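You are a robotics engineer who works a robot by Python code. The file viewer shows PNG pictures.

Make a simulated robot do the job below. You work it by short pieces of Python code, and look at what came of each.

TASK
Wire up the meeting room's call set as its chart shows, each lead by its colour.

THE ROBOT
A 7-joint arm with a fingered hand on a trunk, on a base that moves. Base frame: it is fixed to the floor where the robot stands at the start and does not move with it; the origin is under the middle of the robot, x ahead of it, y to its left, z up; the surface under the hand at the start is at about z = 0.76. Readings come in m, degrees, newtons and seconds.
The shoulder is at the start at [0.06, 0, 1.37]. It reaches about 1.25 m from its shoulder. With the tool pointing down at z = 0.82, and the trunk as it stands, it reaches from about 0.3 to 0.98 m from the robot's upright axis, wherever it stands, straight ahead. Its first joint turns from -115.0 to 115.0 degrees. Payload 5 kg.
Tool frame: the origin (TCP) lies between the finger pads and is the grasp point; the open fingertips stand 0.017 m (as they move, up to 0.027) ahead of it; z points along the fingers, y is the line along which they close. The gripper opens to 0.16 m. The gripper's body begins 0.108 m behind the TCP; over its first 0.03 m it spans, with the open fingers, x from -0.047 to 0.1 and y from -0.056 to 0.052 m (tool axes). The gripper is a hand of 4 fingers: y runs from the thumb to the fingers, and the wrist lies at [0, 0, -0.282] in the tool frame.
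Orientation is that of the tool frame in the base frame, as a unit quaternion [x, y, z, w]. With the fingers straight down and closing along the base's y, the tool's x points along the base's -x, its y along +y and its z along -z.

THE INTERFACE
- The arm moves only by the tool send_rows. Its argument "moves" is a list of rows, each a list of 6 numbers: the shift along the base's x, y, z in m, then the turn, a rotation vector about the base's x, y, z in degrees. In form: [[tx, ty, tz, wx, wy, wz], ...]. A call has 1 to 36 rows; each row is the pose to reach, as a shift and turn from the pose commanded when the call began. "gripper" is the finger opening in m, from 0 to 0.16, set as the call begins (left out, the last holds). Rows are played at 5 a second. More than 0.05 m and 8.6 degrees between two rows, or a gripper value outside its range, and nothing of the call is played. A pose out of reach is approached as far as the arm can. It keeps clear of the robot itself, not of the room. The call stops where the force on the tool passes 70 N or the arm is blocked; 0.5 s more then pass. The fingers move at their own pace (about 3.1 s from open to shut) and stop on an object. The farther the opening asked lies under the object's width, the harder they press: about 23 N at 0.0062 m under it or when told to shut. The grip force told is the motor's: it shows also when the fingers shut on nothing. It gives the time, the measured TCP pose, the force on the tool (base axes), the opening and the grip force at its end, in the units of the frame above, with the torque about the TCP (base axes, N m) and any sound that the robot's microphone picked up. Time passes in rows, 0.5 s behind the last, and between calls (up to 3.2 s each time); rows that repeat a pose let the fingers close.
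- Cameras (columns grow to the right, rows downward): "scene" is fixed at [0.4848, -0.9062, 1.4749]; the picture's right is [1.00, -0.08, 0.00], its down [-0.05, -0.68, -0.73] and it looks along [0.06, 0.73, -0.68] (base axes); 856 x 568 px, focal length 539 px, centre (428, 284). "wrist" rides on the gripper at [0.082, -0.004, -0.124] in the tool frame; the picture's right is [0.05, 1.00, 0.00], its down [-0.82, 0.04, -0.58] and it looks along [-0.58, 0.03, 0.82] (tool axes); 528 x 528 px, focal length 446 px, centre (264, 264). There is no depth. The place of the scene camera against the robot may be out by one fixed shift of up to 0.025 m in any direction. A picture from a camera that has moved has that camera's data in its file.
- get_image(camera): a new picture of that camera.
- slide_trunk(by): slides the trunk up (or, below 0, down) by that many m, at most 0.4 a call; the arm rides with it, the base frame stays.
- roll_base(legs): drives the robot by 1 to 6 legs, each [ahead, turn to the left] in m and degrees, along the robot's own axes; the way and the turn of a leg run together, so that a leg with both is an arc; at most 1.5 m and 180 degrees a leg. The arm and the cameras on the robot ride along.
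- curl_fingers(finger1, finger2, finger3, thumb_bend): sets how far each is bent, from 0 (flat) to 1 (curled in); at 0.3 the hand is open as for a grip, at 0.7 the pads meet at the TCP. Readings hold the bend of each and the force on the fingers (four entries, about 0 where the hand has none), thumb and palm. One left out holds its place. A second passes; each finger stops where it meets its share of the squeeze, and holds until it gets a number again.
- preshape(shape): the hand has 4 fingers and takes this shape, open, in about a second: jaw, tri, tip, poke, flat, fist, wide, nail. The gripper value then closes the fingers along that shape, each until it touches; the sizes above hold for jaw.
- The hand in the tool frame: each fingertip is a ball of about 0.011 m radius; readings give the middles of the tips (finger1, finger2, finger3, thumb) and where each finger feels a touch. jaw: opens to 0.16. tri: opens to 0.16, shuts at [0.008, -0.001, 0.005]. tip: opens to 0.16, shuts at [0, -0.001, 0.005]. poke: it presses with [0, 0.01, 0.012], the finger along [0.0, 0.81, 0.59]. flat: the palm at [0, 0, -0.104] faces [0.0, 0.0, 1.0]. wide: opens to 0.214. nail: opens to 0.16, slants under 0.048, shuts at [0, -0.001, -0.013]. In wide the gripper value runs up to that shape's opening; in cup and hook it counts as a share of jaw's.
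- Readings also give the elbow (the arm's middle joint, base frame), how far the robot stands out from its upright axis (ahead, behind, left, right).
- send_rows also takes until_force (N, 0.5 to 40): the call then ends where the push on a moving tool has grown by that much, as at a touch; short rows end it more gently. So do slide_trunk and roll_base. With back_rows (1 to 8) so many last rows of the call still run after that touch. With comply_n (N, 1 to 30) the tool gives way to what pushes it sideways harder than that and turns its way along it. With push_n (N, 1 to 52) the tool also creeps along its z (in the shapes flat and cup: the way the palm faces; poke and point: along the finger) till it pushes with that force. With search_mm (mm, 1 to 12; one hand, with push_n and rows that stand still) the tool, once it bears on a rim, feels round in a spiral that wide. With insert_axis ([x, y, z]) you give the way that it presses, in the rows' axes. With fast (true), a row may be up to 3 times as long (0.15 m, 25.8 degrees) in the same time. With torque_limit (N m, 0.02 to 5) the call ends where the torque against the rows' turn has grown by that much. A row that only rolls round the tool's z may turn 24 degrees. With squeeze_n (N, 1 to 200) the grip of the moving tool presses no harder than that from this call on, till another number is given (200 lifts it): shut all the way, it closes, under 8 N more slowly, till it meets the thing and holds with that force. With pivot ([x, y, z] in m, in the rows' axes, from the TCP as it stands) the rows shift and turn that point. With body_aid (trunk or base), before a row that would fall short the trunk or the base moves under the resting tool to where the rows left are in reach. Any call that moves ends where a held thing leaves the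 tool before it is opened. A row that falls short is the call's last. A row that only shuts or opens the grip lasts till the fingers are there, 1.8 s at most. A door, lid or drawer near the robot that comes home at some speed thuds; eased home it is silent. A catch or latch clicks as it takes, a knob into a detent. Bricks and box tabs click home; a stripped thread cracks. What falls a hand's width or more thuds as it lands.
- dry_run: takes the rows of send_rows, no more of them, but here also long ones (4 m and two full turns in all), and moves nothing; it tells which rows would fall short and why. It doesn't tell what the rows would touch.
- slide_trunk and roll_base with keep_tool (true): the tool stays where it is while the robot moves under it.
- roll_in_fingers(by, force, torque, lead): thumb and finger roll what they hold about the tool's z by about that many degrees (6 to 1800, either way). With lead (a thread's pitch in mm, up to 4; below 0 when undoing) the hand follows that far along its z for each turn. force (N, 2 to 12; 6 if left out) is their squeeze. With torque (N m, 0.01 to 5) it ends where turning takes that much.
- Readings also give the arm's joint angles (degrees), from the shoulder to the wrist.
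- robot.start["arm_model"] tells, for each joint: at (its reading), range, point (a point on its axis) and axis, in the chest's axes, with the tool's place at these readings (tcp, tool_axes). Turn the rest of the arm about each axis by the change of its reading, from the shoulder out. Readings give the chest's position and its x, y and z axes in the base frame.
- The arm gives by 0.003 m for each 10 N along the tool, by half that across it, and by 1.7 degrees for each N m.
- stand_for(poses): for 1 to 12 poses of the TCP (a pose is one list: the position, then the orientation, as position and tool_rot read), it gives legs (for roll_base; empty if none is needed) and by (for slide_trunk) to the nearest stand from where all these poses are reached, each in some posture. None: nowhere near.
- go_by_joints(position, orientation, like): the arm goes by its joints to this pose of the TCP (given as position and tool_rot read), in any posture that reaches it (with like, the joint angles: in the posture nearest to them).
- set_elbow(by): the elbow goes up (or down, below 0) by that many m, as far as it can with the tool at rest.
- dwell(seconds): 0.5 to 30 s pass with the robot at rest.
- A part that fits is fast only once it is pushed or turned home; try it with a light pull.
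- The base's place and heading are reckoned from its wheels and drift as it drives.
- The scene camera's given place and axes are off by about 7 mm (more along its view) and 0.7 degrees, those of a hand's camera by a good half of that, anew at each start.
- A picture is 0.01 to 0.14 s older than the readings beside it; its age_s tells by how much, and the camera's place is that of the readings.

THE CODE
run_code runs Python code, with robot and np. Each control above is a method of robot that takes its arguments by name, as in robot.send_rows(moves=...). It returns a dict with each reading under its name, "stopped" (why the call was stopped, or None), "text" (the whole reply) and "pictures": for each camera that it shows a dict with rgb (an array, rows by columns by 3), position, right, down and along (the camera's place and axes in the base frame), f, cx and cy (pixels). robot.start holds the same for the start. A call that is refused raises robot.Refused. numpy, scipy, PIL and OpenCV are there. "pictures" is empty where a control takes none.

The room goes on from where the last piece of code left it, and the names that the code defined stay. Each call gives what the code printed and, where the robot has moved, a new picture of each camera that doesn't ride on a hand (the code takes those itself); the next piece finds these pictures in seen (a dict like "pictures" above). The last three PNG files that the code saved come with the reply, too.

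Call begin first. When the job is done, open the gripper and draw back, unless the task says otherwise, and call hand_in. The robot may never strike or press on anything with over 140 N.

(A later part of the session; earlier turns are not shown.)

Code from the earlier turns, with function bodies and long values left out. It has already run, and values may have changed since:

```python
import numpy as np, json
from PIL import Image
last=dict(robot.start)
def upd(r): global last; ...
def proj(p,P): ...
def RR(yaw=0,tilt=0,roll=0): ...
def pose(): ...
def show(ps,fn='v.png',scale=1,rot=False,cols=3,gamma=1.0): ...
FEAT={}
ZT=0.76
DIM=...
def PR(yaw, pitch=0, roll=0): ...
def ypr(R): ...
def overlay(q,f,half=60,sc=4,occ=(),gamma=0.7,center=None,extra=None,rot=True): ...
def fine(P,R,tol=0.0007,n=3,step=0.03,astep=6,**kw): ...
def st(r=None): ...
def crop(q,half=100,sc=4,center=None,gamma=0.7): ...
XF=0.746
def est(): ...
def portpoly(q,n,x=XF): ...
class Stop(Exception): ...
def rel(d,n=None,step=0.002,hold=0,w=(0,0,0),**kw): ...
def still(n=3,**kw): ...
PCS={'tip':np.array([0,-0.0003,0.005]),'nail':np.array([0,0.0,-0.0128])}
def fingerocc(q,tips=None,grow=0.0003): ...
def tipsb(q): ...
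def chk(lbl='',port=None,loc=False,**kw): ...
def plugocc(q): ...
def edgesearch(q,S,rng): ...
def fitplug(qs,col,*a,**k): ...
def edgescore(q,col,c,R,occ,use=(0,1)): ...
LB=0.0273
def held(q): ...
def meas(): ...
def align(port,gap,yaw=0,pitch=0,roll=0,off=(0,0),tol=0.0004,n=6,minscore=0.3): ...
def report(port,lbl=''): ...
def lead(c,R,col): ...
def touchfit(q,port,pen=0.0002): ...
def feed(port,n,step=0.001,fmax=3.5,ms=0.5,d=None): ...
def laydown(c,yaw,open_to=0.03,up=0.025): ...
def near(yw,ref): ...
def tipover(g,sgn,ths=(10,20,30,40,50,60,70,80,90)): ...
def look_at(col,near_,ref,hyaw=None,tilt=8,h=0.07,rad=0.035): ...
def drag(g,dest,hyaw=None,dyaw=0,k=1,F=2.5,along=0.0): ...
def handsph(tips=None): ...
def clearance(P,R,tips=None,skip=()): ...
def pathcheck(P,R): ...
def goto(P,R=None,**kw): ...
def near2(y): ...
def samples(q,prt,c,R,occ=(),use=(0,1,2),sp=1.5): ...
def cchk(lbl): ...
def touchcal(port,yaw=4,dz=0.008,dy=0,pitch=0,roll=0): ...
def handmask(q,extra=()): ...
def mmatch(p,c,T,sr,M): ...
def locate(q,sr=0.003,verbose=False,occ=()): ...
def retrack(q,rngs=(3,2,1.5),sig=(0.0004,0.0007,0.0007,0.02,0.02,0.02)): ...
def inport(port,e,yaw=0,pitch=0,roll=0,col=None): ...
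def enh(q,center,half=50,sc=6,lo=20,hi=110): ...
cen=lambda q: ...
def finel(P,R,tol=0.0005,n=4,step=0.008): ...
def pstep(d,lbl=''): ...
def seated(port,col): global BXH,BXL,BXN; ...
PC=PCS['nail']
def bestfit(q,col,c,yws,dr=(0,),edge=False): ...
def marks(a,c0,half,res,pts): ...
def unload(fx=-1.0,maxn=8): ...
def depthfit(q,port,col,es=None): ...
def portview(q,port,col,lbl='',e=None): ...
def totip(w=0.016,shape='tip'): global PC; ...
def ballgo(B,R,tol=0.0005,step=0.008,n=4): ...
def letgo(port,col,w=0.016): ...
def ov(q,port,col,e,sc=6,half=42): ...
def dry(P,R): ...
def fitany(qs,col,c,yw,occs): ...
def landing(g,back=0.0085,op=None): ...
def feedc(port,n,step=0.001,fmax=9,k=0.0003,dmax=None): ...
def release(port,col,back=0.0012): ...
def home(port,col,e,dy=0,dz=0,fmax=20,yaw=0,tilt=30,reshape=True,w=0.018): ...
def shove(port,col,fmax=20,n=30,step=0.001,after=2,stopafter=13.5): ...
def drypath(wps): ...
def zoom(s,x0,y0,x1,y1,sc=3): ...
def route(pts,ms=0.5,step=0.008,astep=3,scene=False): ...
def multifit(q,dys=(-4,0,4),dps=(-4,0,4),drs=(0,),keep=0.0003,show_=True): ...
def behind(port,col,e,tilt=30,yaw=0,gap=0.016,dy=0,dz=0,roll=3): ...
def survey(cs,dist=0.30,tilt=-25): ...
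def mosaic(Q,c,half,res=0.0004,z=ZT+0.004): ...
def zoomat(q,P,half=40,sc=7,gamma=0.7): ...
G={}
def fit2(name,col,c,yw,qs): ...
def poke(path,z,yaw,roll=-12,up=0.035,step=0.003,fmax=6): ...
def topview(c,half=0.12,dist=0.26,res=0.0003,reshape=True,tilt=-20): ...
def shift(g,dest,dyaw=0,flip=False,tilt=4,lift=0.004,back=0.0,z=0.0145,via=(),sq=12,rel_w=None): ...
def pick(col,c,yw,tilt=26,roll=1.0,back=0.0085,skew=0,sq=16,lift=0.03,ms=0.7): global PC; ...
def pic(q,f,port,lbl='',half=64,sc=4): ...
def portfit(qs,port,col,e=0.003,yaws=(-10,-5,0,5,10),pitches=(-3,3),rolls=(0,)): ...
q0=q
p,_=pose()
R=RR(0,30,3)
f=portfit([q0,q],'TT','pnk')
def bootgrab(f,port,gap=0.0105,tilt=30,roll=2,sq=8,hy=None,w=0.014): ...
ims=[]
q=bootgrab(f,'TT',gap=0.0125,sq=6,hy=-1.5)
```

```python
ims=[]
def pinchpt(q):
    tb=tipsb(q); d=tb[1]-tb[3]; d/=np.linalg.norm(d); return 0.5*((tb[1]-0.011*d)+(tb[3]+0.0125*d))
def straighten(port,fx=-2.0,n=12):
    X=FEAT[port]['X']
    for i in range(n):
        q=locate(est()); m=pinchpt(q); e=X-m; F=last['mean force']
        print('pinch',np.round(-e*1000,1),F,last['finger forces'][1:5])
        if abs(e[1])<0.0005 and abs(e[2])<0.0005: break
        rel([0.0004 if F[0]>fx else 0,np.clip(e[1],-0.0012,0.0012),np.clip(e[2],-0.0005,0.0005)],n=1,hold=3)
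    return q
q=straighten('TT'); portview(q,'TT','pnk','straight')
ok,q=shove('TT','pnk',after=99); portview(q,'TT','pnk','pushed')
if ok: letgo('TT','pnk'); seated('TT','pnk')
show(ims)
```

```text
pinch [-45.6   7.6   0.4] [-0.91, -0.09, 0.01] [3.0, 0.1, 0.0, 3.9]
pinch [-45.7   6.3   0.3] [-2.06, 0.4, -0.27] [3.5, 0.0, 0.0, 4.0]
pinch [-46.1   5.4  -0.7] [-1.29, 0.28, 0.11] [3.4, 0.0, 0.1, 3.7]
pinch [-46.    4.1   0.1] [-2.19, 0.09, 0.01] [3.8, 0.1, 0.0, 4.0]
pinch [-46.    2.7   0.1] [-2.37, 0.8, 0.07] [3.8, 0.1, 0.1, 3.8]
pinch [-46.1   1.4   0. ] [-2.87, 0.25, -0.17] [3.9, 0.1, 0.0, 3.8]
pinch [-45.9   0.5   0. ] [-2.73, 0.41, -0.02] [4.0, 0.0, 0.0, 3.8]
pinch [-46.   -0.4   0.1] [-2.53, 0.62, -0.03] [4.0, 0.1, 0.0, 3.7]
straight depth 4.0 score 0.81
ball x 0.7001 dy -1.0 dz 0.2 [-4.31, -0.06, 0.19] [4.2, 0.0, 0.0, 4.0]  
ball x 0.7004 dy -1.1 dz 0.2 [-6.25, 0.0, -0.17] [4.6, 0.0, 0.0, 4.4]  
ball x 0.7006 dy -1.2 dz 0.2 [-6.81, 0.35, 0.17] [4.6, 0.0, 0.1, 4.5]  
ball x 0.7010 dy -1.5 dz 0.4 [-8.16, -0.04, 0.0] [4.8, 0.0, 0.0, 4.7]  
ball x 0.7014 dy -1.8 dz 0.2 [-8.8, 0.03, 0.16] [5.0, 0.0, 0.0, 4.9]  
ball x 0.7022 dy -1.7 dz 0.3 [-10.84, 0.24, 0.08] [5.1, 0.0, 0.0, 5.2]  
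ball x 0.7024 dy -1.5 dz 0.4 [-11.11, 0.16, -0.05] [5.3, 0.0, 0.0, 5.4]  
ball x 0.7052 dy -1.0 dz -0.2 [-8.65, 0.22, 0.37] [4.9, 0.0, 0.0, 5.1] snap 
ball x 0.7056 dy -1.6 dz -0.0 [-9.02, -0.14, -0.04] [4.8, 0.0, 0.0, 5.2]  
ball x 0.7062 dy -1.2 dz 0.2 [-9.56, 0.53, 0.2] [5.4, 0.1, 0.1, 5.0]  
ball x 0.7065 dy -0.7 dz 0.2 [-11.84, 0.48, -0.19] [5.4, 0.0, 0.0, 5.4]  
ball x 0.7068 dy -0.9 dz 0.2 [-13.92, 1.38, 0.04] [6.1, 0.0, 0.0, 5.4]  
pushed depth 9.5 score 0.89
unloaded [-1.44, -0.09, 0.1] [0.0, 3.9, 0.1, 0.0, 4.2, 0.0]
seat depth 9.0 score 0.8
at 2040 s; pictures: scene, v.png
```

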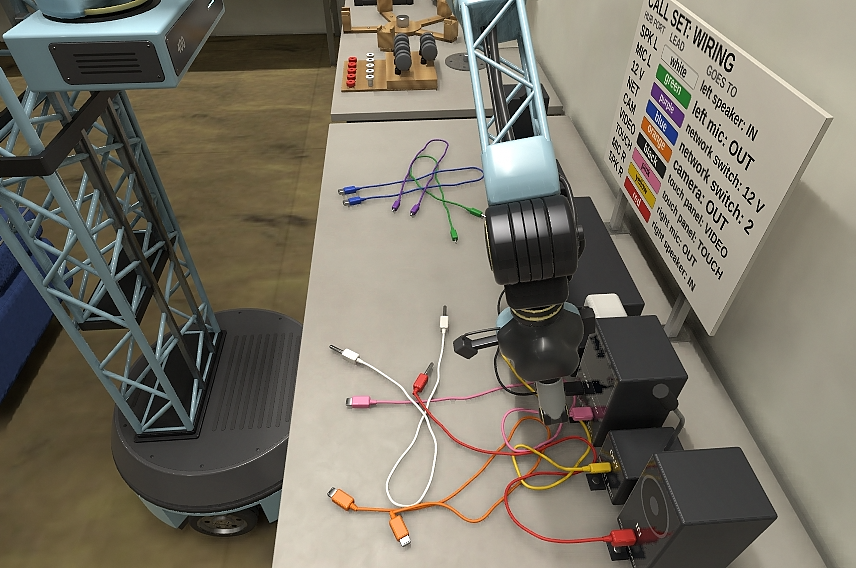

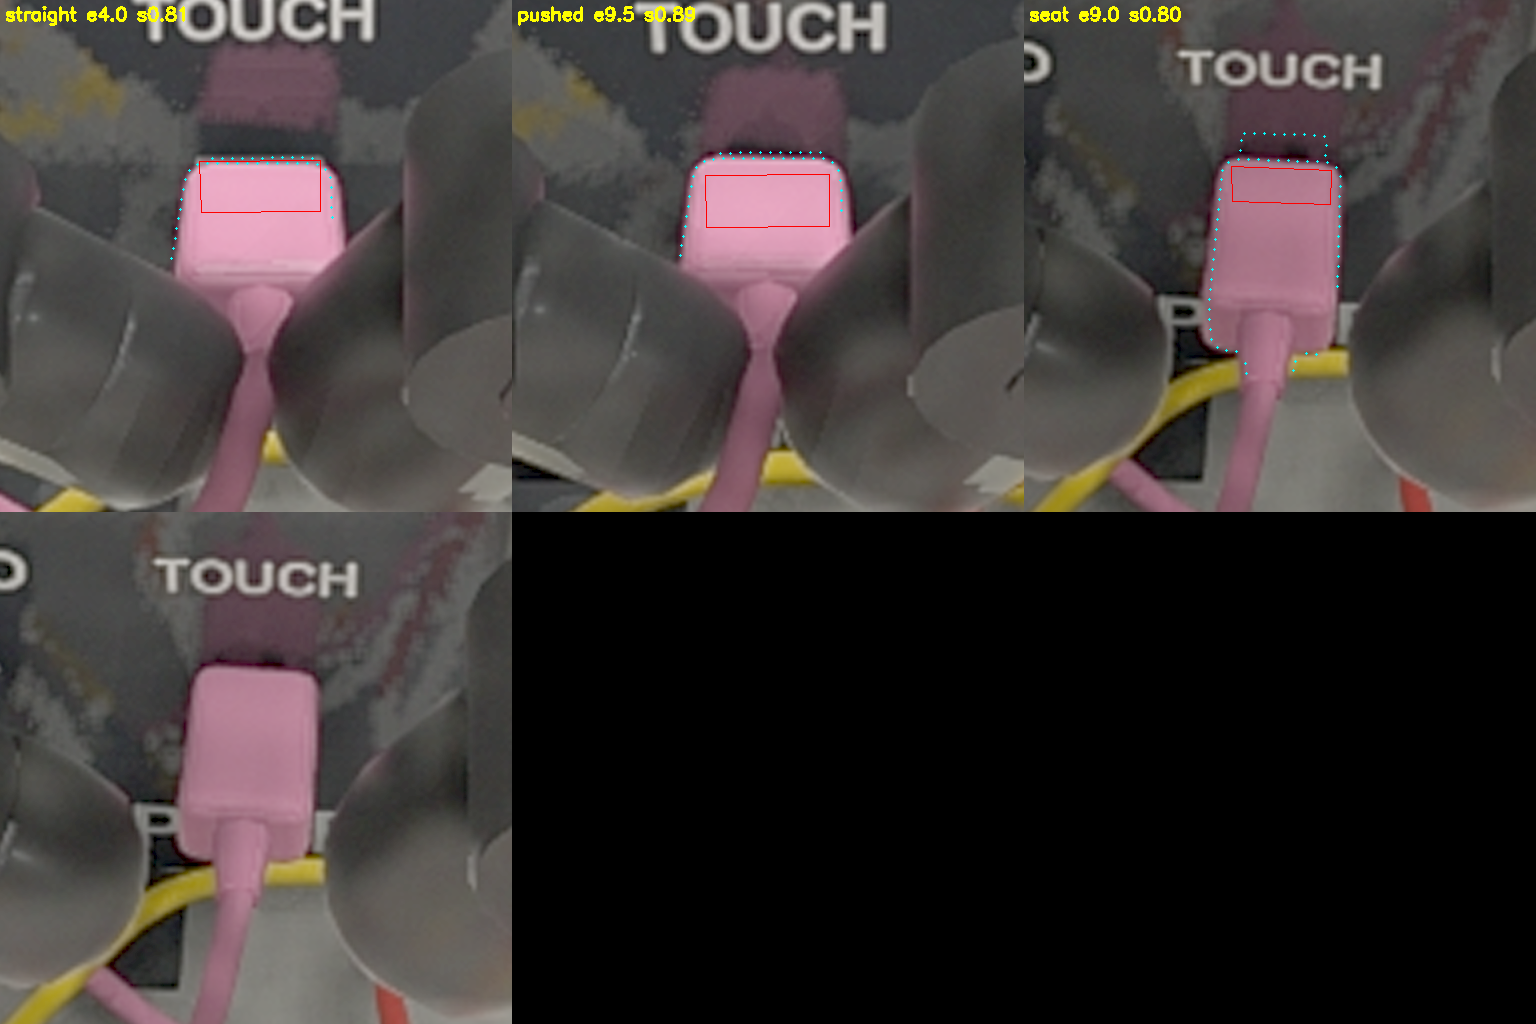

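```python
ims=[]
goto(np.array([0.62,-0.48,0.92]),RR(0,0,0),step=0.025); upd(robot.preshape(shape='wide'))
Q=survey([(0.63,-0.55),(0.47,-0.52),(0.47,-0.36),(0.63,-0.36)])
Image.fromarray(mosaic(Q,(0.54,-0.44),0.25)).save('o.png')
G['rL']=fitany([Q[2]],'red',(0.509,-0.39),66,[[]])
```

```text
goto None pos [ 0.6215 -0.4769  0.9194] err 0.0035 0.34 F [-0.6, 0.1, -0.4]
goto None pos [ 0.4334 -0.5209  0.8985] err 0.0041 0.29 F [-0.3, -0.3, -0.2]
red flat [ 0.5053 -0.391   0.7669] [60.6  0.  -0.1] scores [0.97]
at 2049 s; pictures: scene, o.png
```

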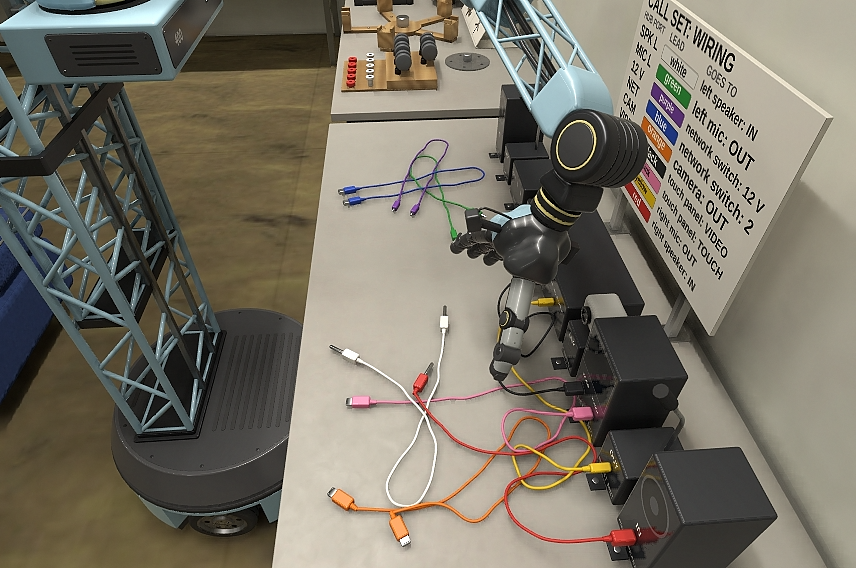

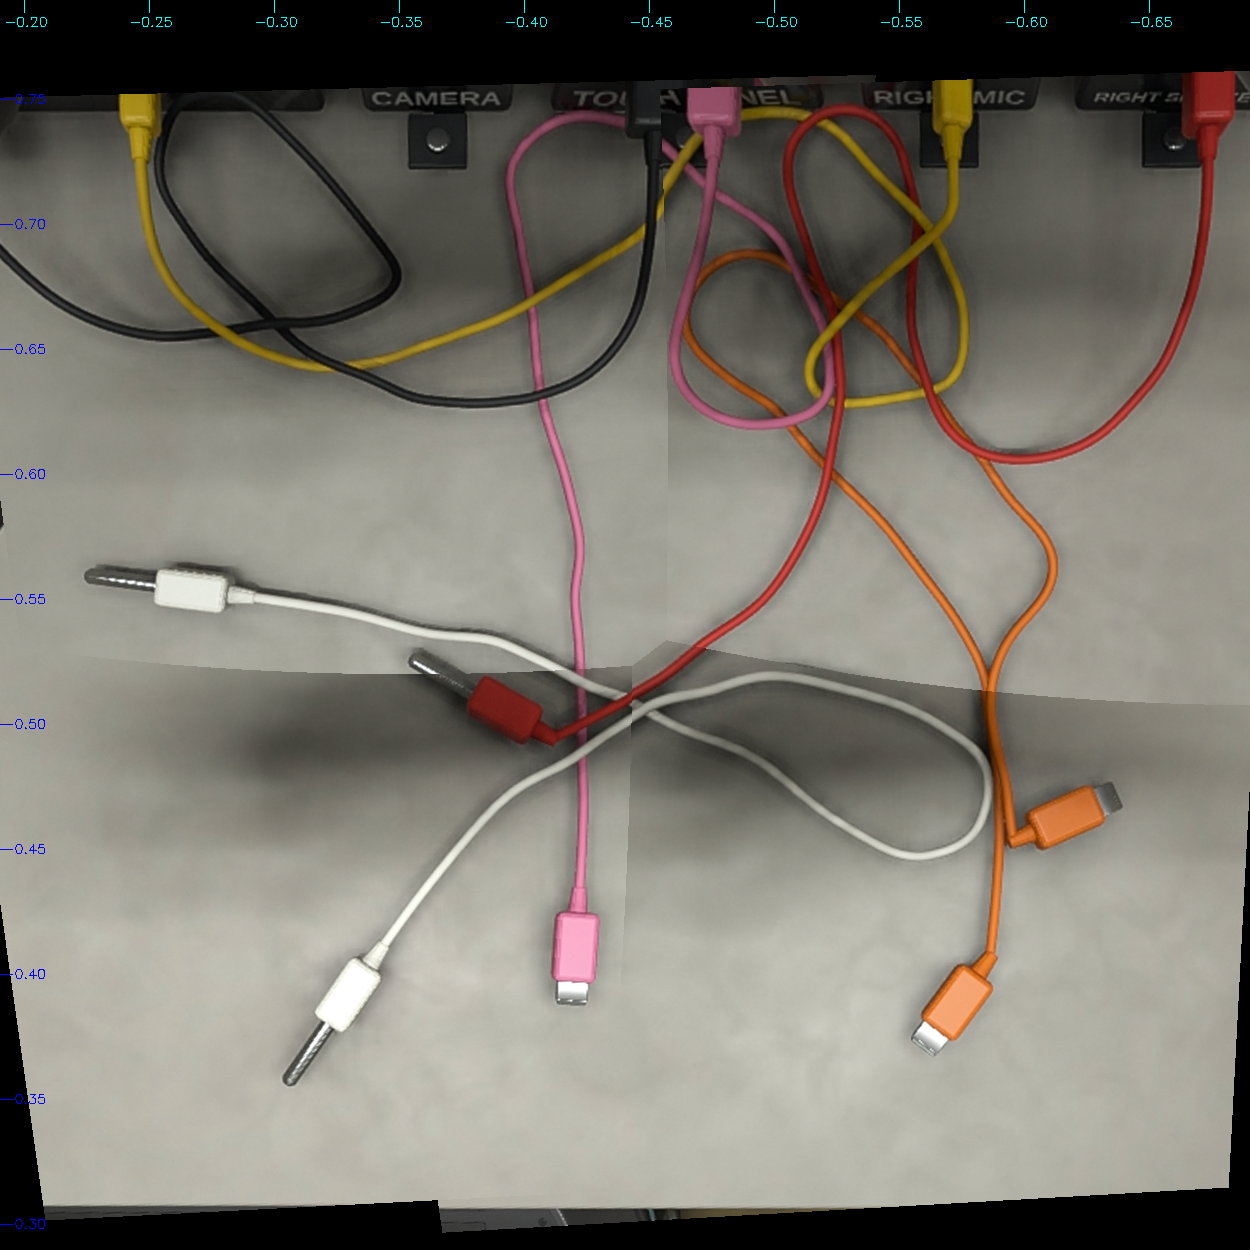

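```python
goto(np.array([0.55,-0.1,0.93]),RR(0,-10,0),step=0.035)
Q=survey([(0.63,0.04),(0.45,0.08),(0.45,0.25),(0.63,0.25)])
Image.fromarray(mosaic(Q,(0.54,0.15),0.25)).save('o.png')
show([q['rgb'][::-1,::-1] for q in Q],'v.png',cols=2,scale=1.5)
```

```text
goto None pos [0.5978 0.0401 0.8966] err 0.0037 0.21 F [0.2, -0.2, 0.1]
goto None pos [0.4138 0.0735 0.8959] err 0.0043 0.31 F [1.0, 0.2, -0.4]
goto None pos [0.4178 0.248  0.8994] err 0.003 0.13 F [-0.4, 0.4, 0.3]
at 2059 s; pictures: scene, o.png, v.png
```

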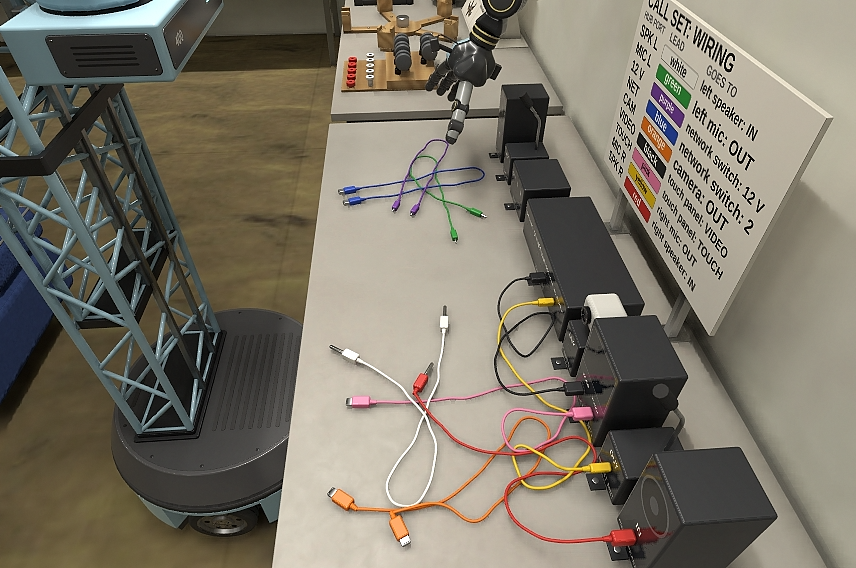

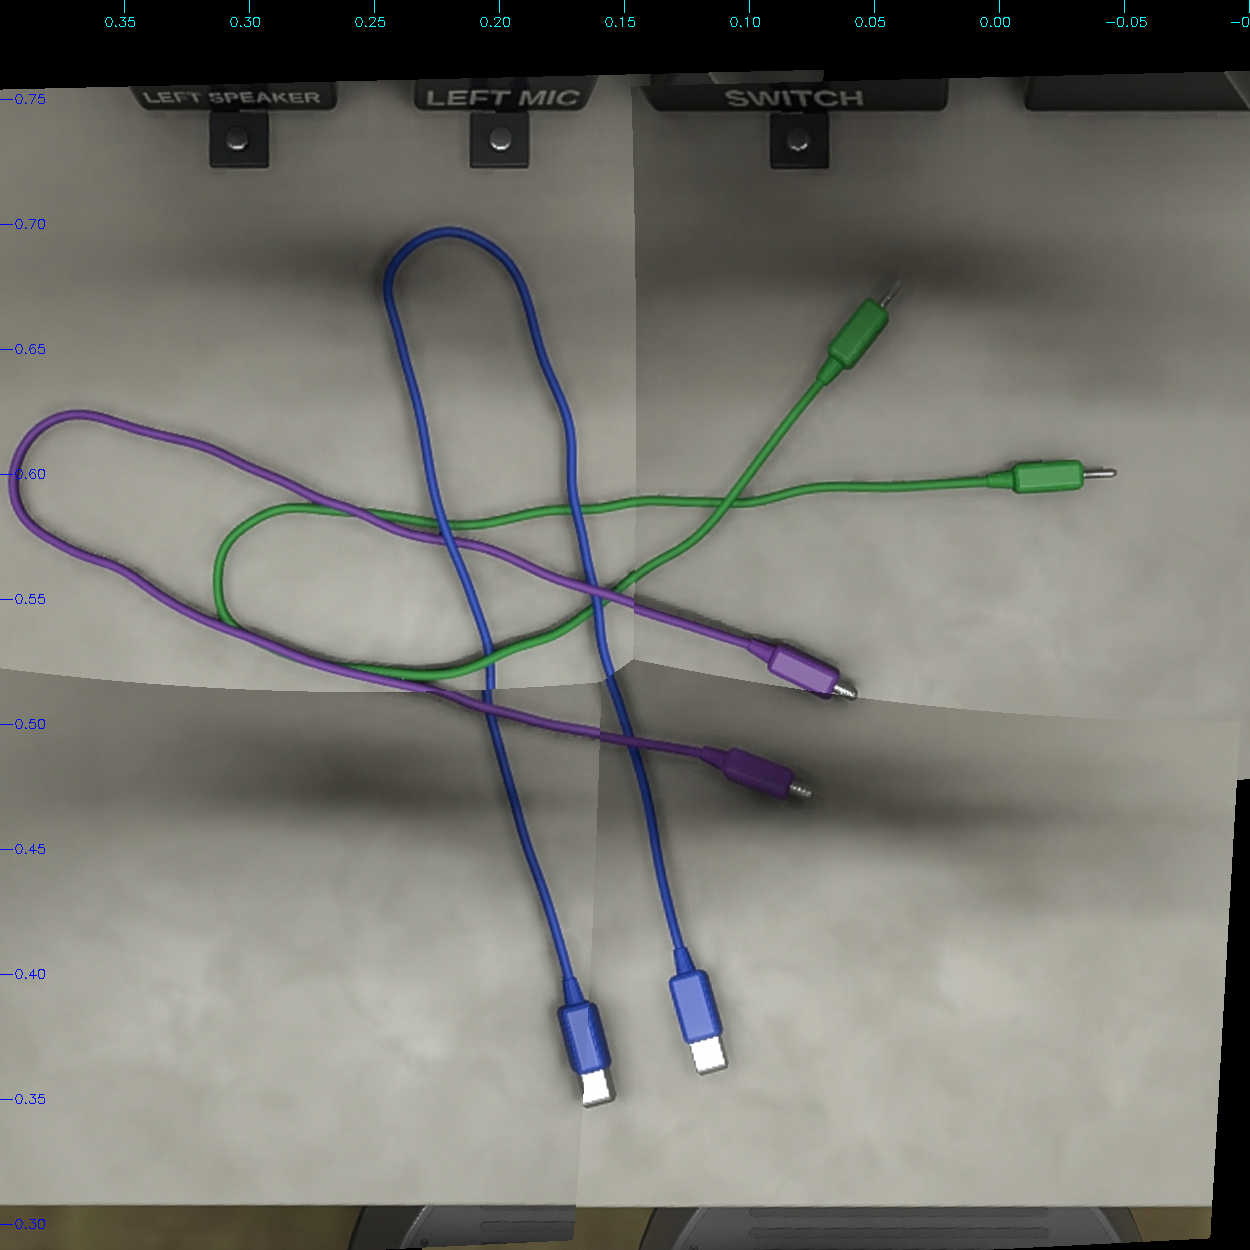

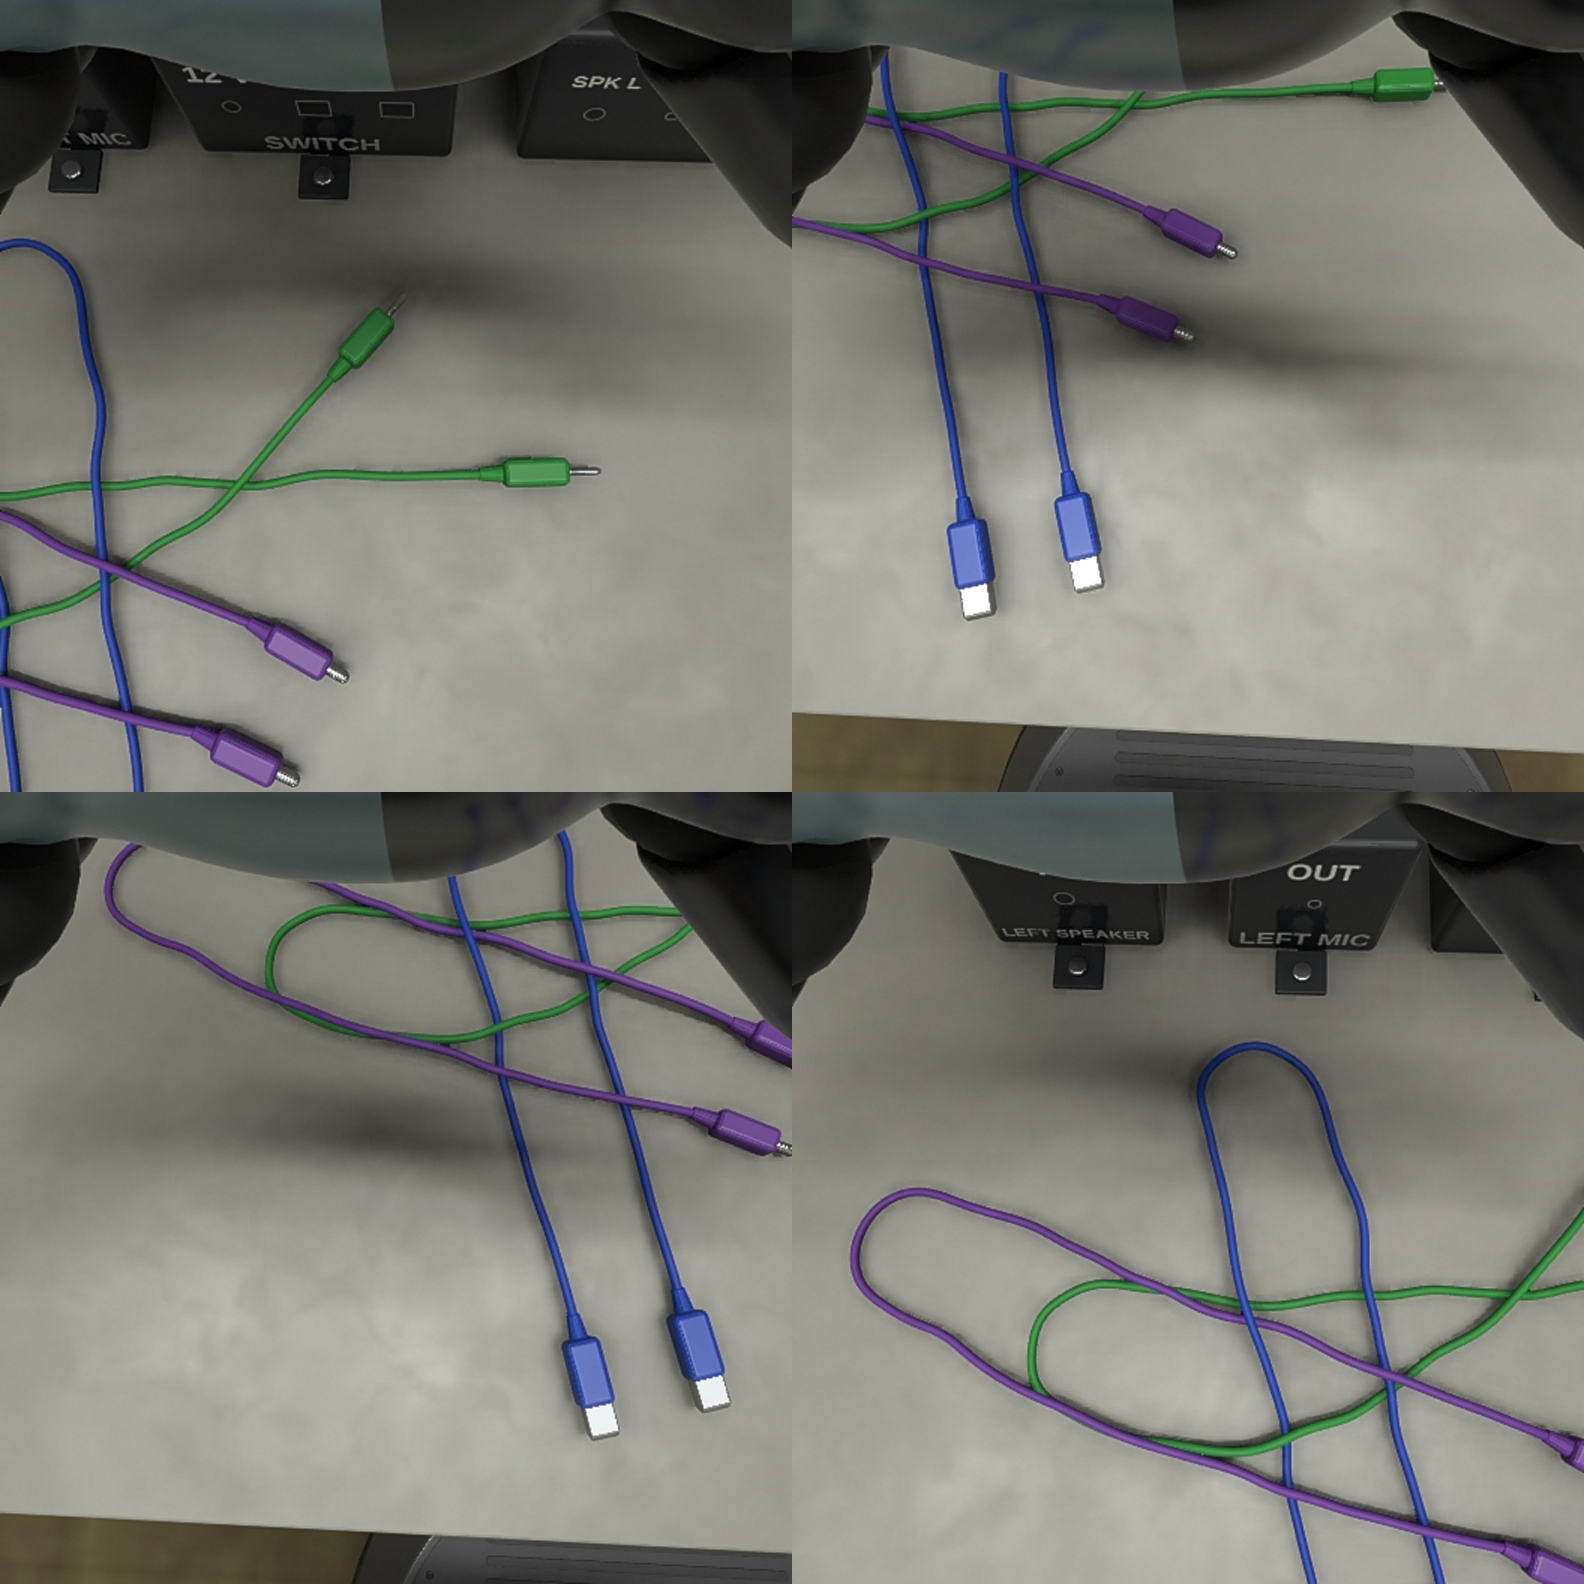

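```python
ims=[]
fit2('p1','pur',(0.521,0.078),-113,[Q[0],Q[1]]); fit2('p2','pur',(0.48,0.096),-111,[Q[1]])
fit2('g1','grn',(0.599,-0.02),-88,[Q[0]]); fit2('g2','grn',(0.655,0.056),-40,[Q[0]])
fit2('bL','blu',(0.374,0.166),-168,[Q[1]]); fit2('bR','blu',(0.387,0.121),-167,[Q[1]])
goto(np.array([0.52,0.15,0.91]),RR(-50,5,0),step=0.03)
totip(0.0205,'nail')
goto(np.array([0.49,0.12,0.85]),RR(-110,15,0),step=0.03)
g=G['p2']
try: q,f=pick('pur',g['c'],ypr(g['R'])[0],tilt=18,skew=0,roll=2.5,back=0.007,ms=0.6)
finally: show(ims,'v.png',cols=3); st()
```

```text
pur flat [0.5223 0.0789 0.7648] [-115.9    0.    -0.1] scores [0.86]
pur flat [0.4807 0.0973 0.7652] [-111.1    0.     0.1] scores [0.88]
grn flat [ 0.5996 -0.0181  0.7652] [-86.6   0.    0.1] scores [0.93]
grn flat [0.6565 0.0574 0.7652] [-37.4  -0.    0.1] scores [0.87]
blu flat [0.3751 0.1666 0.7659] [-165.3    0.    -0.1] scores [0.94, 0.88]
blu ON EDGE [0.388  0.122  0.7671] [-164.8    0.   -89.9] scores [0.94, 0.84]
pur flat [0.4805 0.096  0.765 ] [-110.9    0.     0.2] scores [0.94]
heights [15.5 15.7 32.9 15.9] [0.0, 7.4, 0.1, 0.0, 0.0, 0.0] [-0.6, -0.3, 6.9]
pur [0.4792 0.0949 0.7649] [-110.8    0.     0.2] rms 0.21 119
balls in plug [[-6.9, 20.7, 10.8], [-8.3, -22.3, 11.1]]
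t 2076.0 pos [0.4813, 0.0986, 0.7624] F [-0.99, 0.08, 7.7] w 0.0208 gf 0.2 ff [0.0, 7.4, 0.1, 0.0, 0.0, 0.0] tips [-0.0007, 0.0201, -0.0119] [-0.0003, -0.0228, -0.0146] b [0.0, 0.71, 0.02, 0.55] | touch: [-, [0.0032, 0.0395, -0.0084], -, -]
Traceback (most recent call last):
  File "code161", line 10, in <module>
    try: q,f=pick('pur',g['c'],ypr(g['R'])[0],tilt=18,skew=0,roll=2.5,back=0.007,ms=0.6)
             ~~~~^^^^^^^^^^^^^^^^^^^^^^^^^^^^^^^^^^^^^^^^^^^^^^^^^^^^^^^^^^^^^^^^^^^^^^^
  File "code136", line 23, in pick
    if B[:,2].max()+DIM[col][1]*500>15.5: raise Stop('pinch sits too high')
                                          ^^^^^^^^^^^^^^^^^^^^^^^^^^^^^^^^^
Stop: pinch sits too high
at 2076 s; pictures: scene, v.png
```

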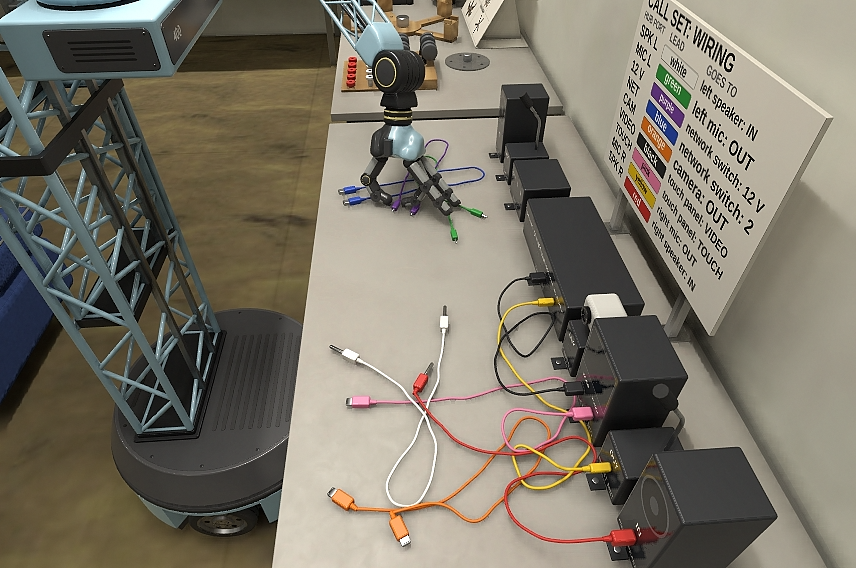

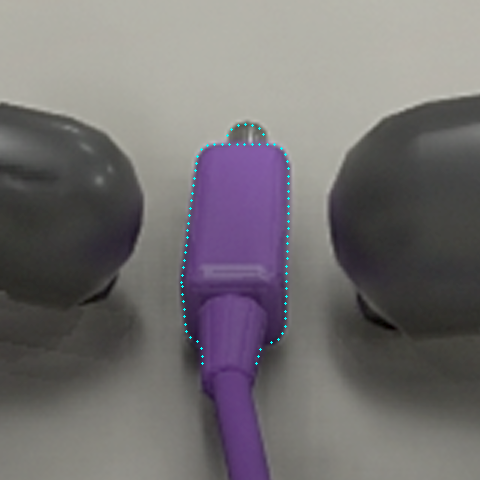

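```python
ims=[]
rel([0,0,0.04],step=0.008); goto(np.array([0.49,0.11,0.87]),RR(-20,4,0),step=0.02)
def shift(g,dest,dyaw=0,flip=False,tilt=4,lift=0.004,back=0.0,z=0.0145,via=(),sq=10,rel_w=None,roll=2.0):
    """move a lying plug in a light tip pinch (shape tip, opened W+0.010)"""
    col=g['col']; yw=ypr(g['R'])[0]; hy=near2(yw+(180 if flip else 0)); R=RR(hy,tilt,roll); off=PR(yw)@[-back,0,0]; G=g['c']+off; G[2]=ZT+z; pc=PCS['tip']
    q=fine(G+[0,0,0.02]-R@pc,R,step=0.02,n=1)
    g2=fitany([q],col,g['c'],yw,[fingerocc(q)])
    if g2['score']>0.7 and np.linalg.norm(g2['c'][:2]-g['c'][:2])<0.005: G[:2]=(g2['c']+off)[:2]
    fine(G+[0,0,0.008]-R@pc,R,step=0.01,tol=0.001,n=2)
    rel([0,0,-0.0085 if z>0.0146 else -0.013],step=0.0015,until_force=3); q=est(); h=(tipsb(q)[:,2]-ZT)*1000; print('heights',h.round(1),last['stopped'] and 'touch'); ims.append(crop(q,80,3))
    w0=last['gripper_width']; still(8,gripper=0,squeeze_n=sq); upd(robot.curl_fingers(finger1=0,finger3=0)); print('grip',last['finger forces'])
    if last['finger forces'][1]<4: still(4,gripper=w0,squeeze_n=200); rel([0,0,0.03],step=0.008); raise Stop('no grip')
    rel([0,0,lift],step=0.003)
    try:
        for d,dy,*h in list(via)+[(dest,dyaw)]:
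            G2=np.r_[d[:2],ZT+z+(h[0] if h else lift)]+PR(yw+dy)@[-back,0,0]; R2=RR(hy+dy,tilt,roll)
            goto(G2-R2@pc,R2,step=0.006,astep=2.5); print('moved',last['contact_force'],last['finger forces'])
    except Stop:
        if last['finger forces'][4]<1: still(4,gripper=w0,squeeze_n=200); rel([0,0,0.03],step=0.008)
        raise
    ims.append(crop(est(),80,3))
    if lift>0.006: rel([0,0,-lift+0.005],step=0.003); rel([0,0,-0.005],step=0.0015,until_force=2.5)
    else: rel([0,0,-lift+0.001],step=0.002)
    still(4,gripper=rel_w or w0,squeeze_n=200); rel([0,0,0.03],step=0.008)
totip(0.020)
goto(np.array([0.485,0.10,0.85]),RR(65,4,0),step=0.02)
try: shift(g,(0.365,0.305),dyaw=-62,flip=True,lift=0.013,via=[((0.457,0.11),-12),((0.437,0.16),-26),((0.405,0.225),-45)])
finally:
    q,a=topview((0.49,0.19),half=0.18,dist=0.36,res=0.0004); show([a],'o.png'); show(ims)
```

```text
goto None pos [0.4839 0.0971 0.8498] err 0.0031 0.42 F [0.1, 0.0, 0.3]
goto None pos [0.4787 0.0997 0.7991] err 0.0032 0.18 F [0.0, -0.3, -0.6]
pur flat [0.4816 0.0982 0.7651] [-111.     0.    -0.1] scores [0.95]
heights [35.9 13.8 41.3 15.3] touch
grip [0.1, 8.3, 0.0, 0.0, 8.1, 0.0]
moved [-0.7, -0.6, 0.6] [0.0, 8.2, 0.0, 0.1, 7.9, 0.0]
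moved [0.6, 0.1, 0.1] [0.0, 8.1, 0.0, 0.1, 7.8, 0.0]
moved [-0.2, -0.1, -0.6] [0.1, 8.1, 0.1, 0.0, 7.7, 0.0]
moved [-0.3, 0.8, 0.0] [0.1, 8.0, 0.1, 0.1, 7.6, 0.1]
at 2123 s; pictures: scene, o.png, v.png
```

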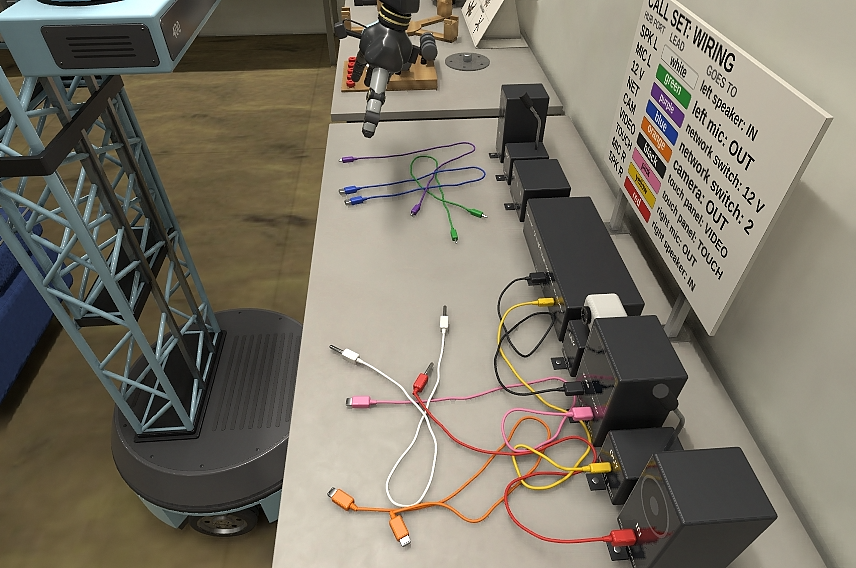

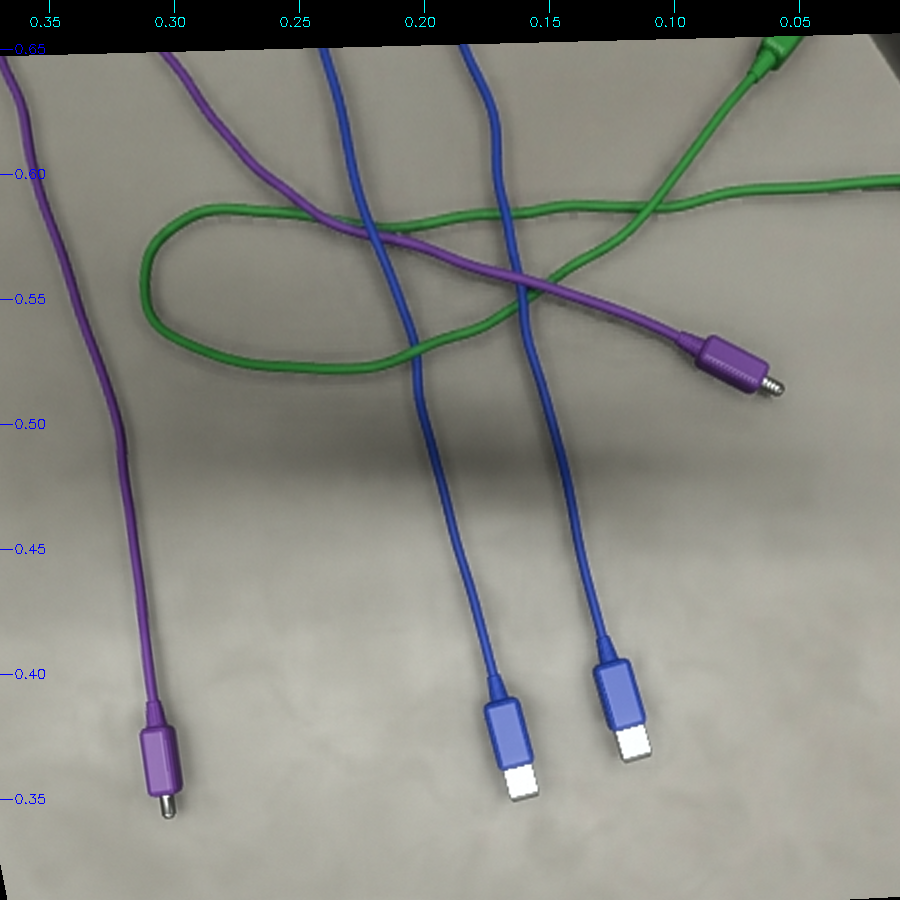

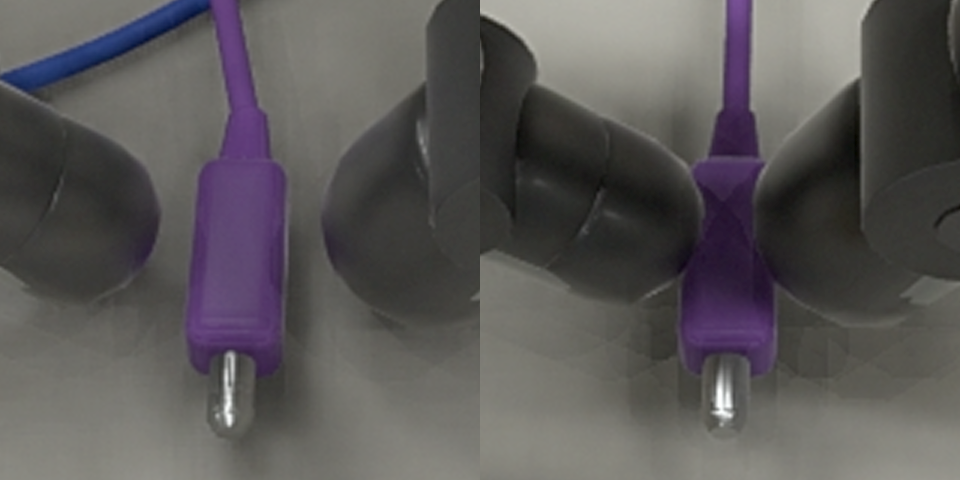

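```python
ims=[]
gR=fitany([q],'blu',(0.39,0.121),-165,[[]]); gp=fitany([q],'pur',(0.522,0.078),-115,[[]])
totip(0.0225)
goto(np.array([0.40,0.12,0.85]),RR(15,4,0),step=0.02)
try:
    shift(gR,(0.42,0.057),dyaw=22,flip=True,lift=0.005)
    still(3,gripper=0.020); goto(np.array([0.51,0.08,0.84]),RR(60,4,0),step=0.02)
    shift(gp,(0.447,0.138),dyaw=-36,flip=True,lift=0.012,via=[((0.485,0.10),-16)])
finally:
    q,a=topview((0.52,0.12),half=0.16,dist=0.34,res=0.0004); show([a],'o.png'); show(ims,cols=4)
```

```text
blu ON EDGE [0.393  0.1233 0.7672] [-163.9    0.   -90.2] scores [0.9, 0.87]
pur flat [0.5243 0.0784 0.7653] [-117.5   -0.     0.1] scores [0.91]
blu flat [0.3914 0.1223 0.7664] [-163.9   -0.    -0. ] scores [0.94, 0.61]
heights [37.5 14.9 42.4 15.9] touch
grip [0.1, 9.0, 0.1, 0.0, 8.8, 0.0]
moved [-0.7, -0.2, -0.5] [0.0, 8.9, 0.0, 0.0, 8.6, 0.1]
pur flat [0.5243 0.0795 0.765 ] [-117.2    0.    -0.1] scores [0.95]
heights [37.5 15.4 40.9 15.7] touch
grip [0.0, 7.9, 0.1, 0.0, 7.5, 0.0]
moved [-0.1, 0.6, -0.1] [0.0, 7.7, 0.0, 0.1, 7.5, 0.0]
moved [-0.3, 0.3, 0.3] [0.1, 7.7, 0.0, 0.0, 7.4, 0.0]
at 2176 s; pictures: scene, o.png, v.png
```

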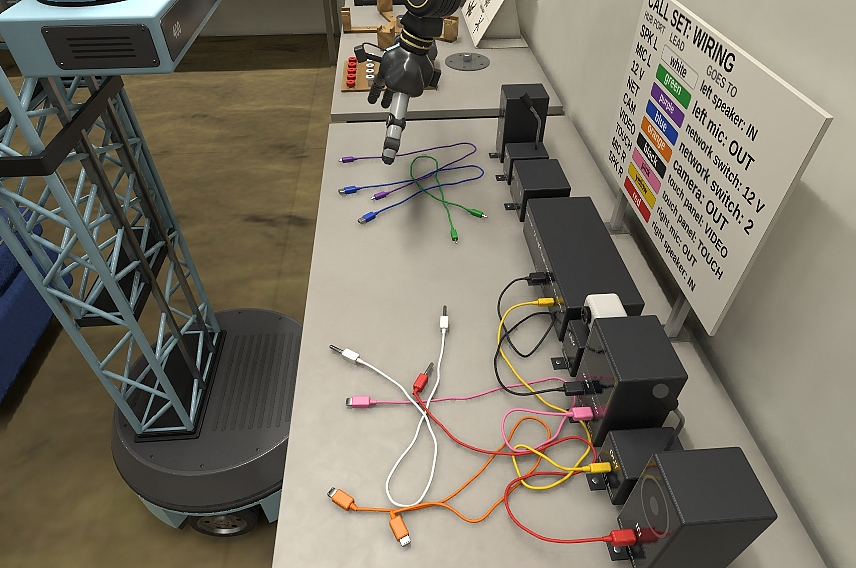

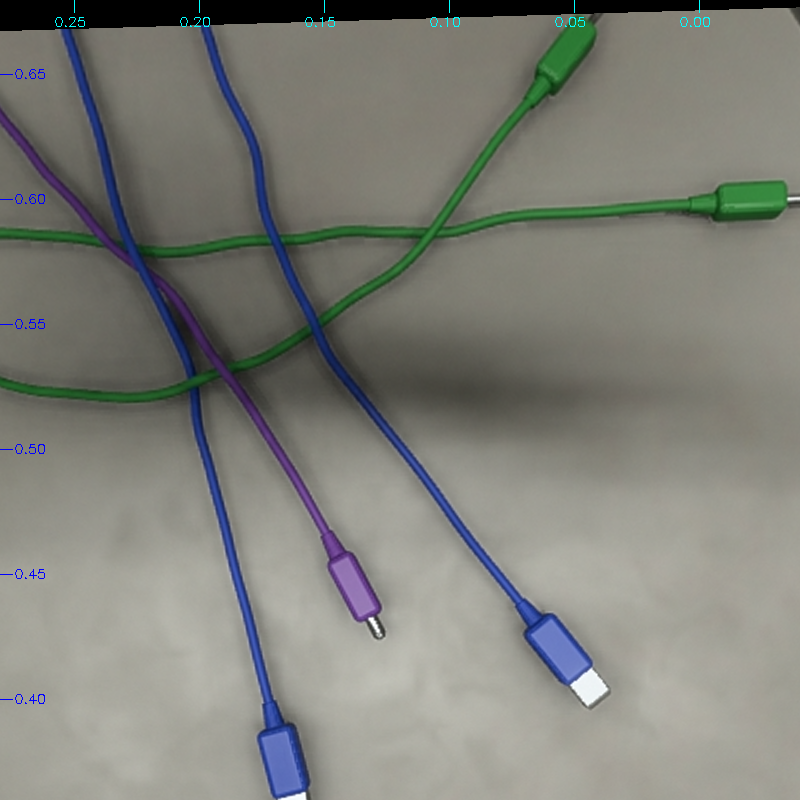

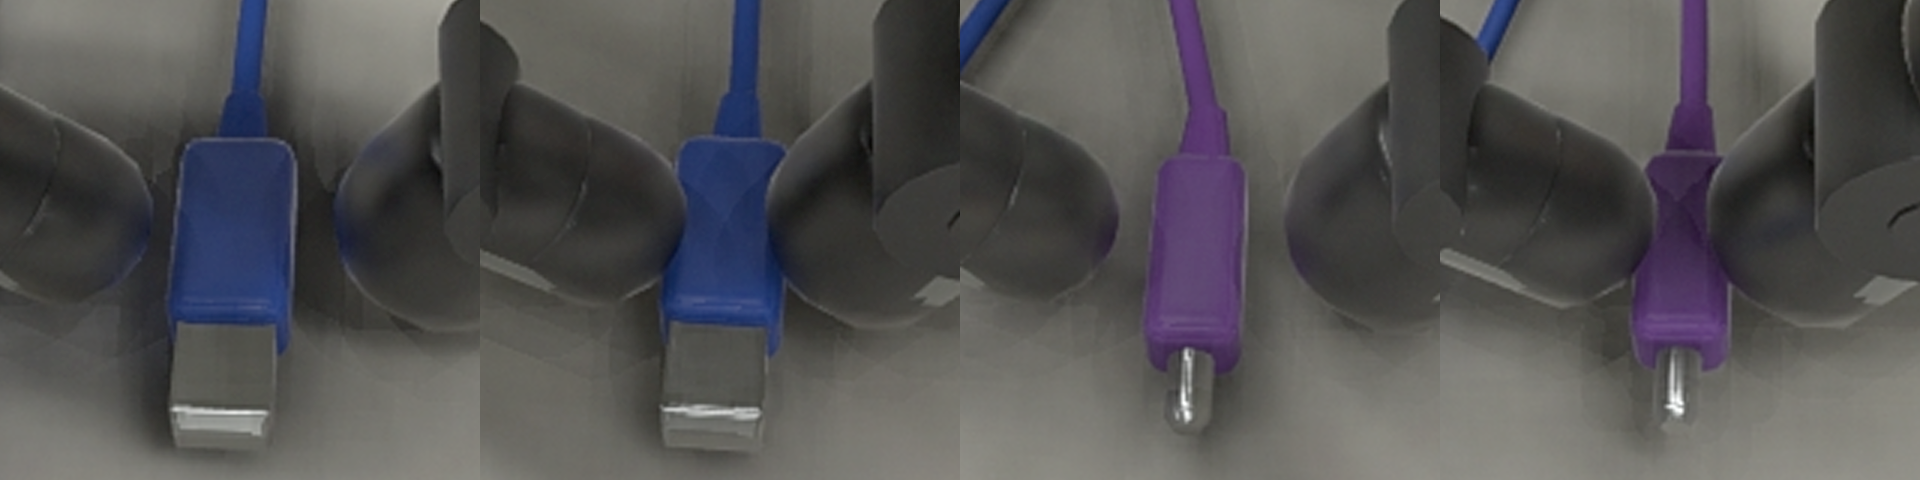

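```python
ims=[]
g2=fitany([q],'grn',(0.6565,0.056),-37,[[]]); g1=fitany([q],'grn',(0.5996,-0.018),-87,[[]]); G['g1']=g1
totip(0.020)
goto(np.array([0.62,0.05,0.87]),RR(80,4,0),step=0.02); goto(np.array([0.65,0.055,0.85]),RR(140,4,0),step=0.02)
try: shift(G['g2'] if g2['score']<0.7 else g2,(0.533,0.037),dyaw=-60,flip=True,lift=0.012,via=[((0.61,0.035),-25),((0.57,0.03),-45)])
finally:
    goto(pose()[0]+[0,0,0.05],RR(20,4,0),step=0.02)
    q,a=topview((0.54,0.07),half=0.14,dist=0.32,res=0.0004); show([a],'o.png'); show(ims,cols=4)
```

```text
grn flat [0.6577 0.0551 0.7653] [-36.3  -0.    0.1] scores [0.83]
grn flat [ 0.5993 -0.0182  0.7654] [-86.6  -0.    0. ] scores [0.93]
grn flat [0.6575 0.0555 0.7654] [-37.6   0.    0. ] scores [0.96]
heights [38.9 16.2 41.9 15.4] touch
grip [0.0, 7.5, 0.1, 0.0, 7.3, 0.0]
moved [-0.1, 0.0, -0.6] [0.0, 7.4, 0.0, 0.0, 7.0, 0.0]
moved [-0.5, 0.2, -0.8] [0.1, 7.5, 0.0, 0.1, 7.1, 0.0]
moved [0.2, 0.5, 0.0] [0.0, 7.4, 0.0, 0.0, 7.1, 0.0]
at 2219 s; pictures: scene, o.png, v.png
```

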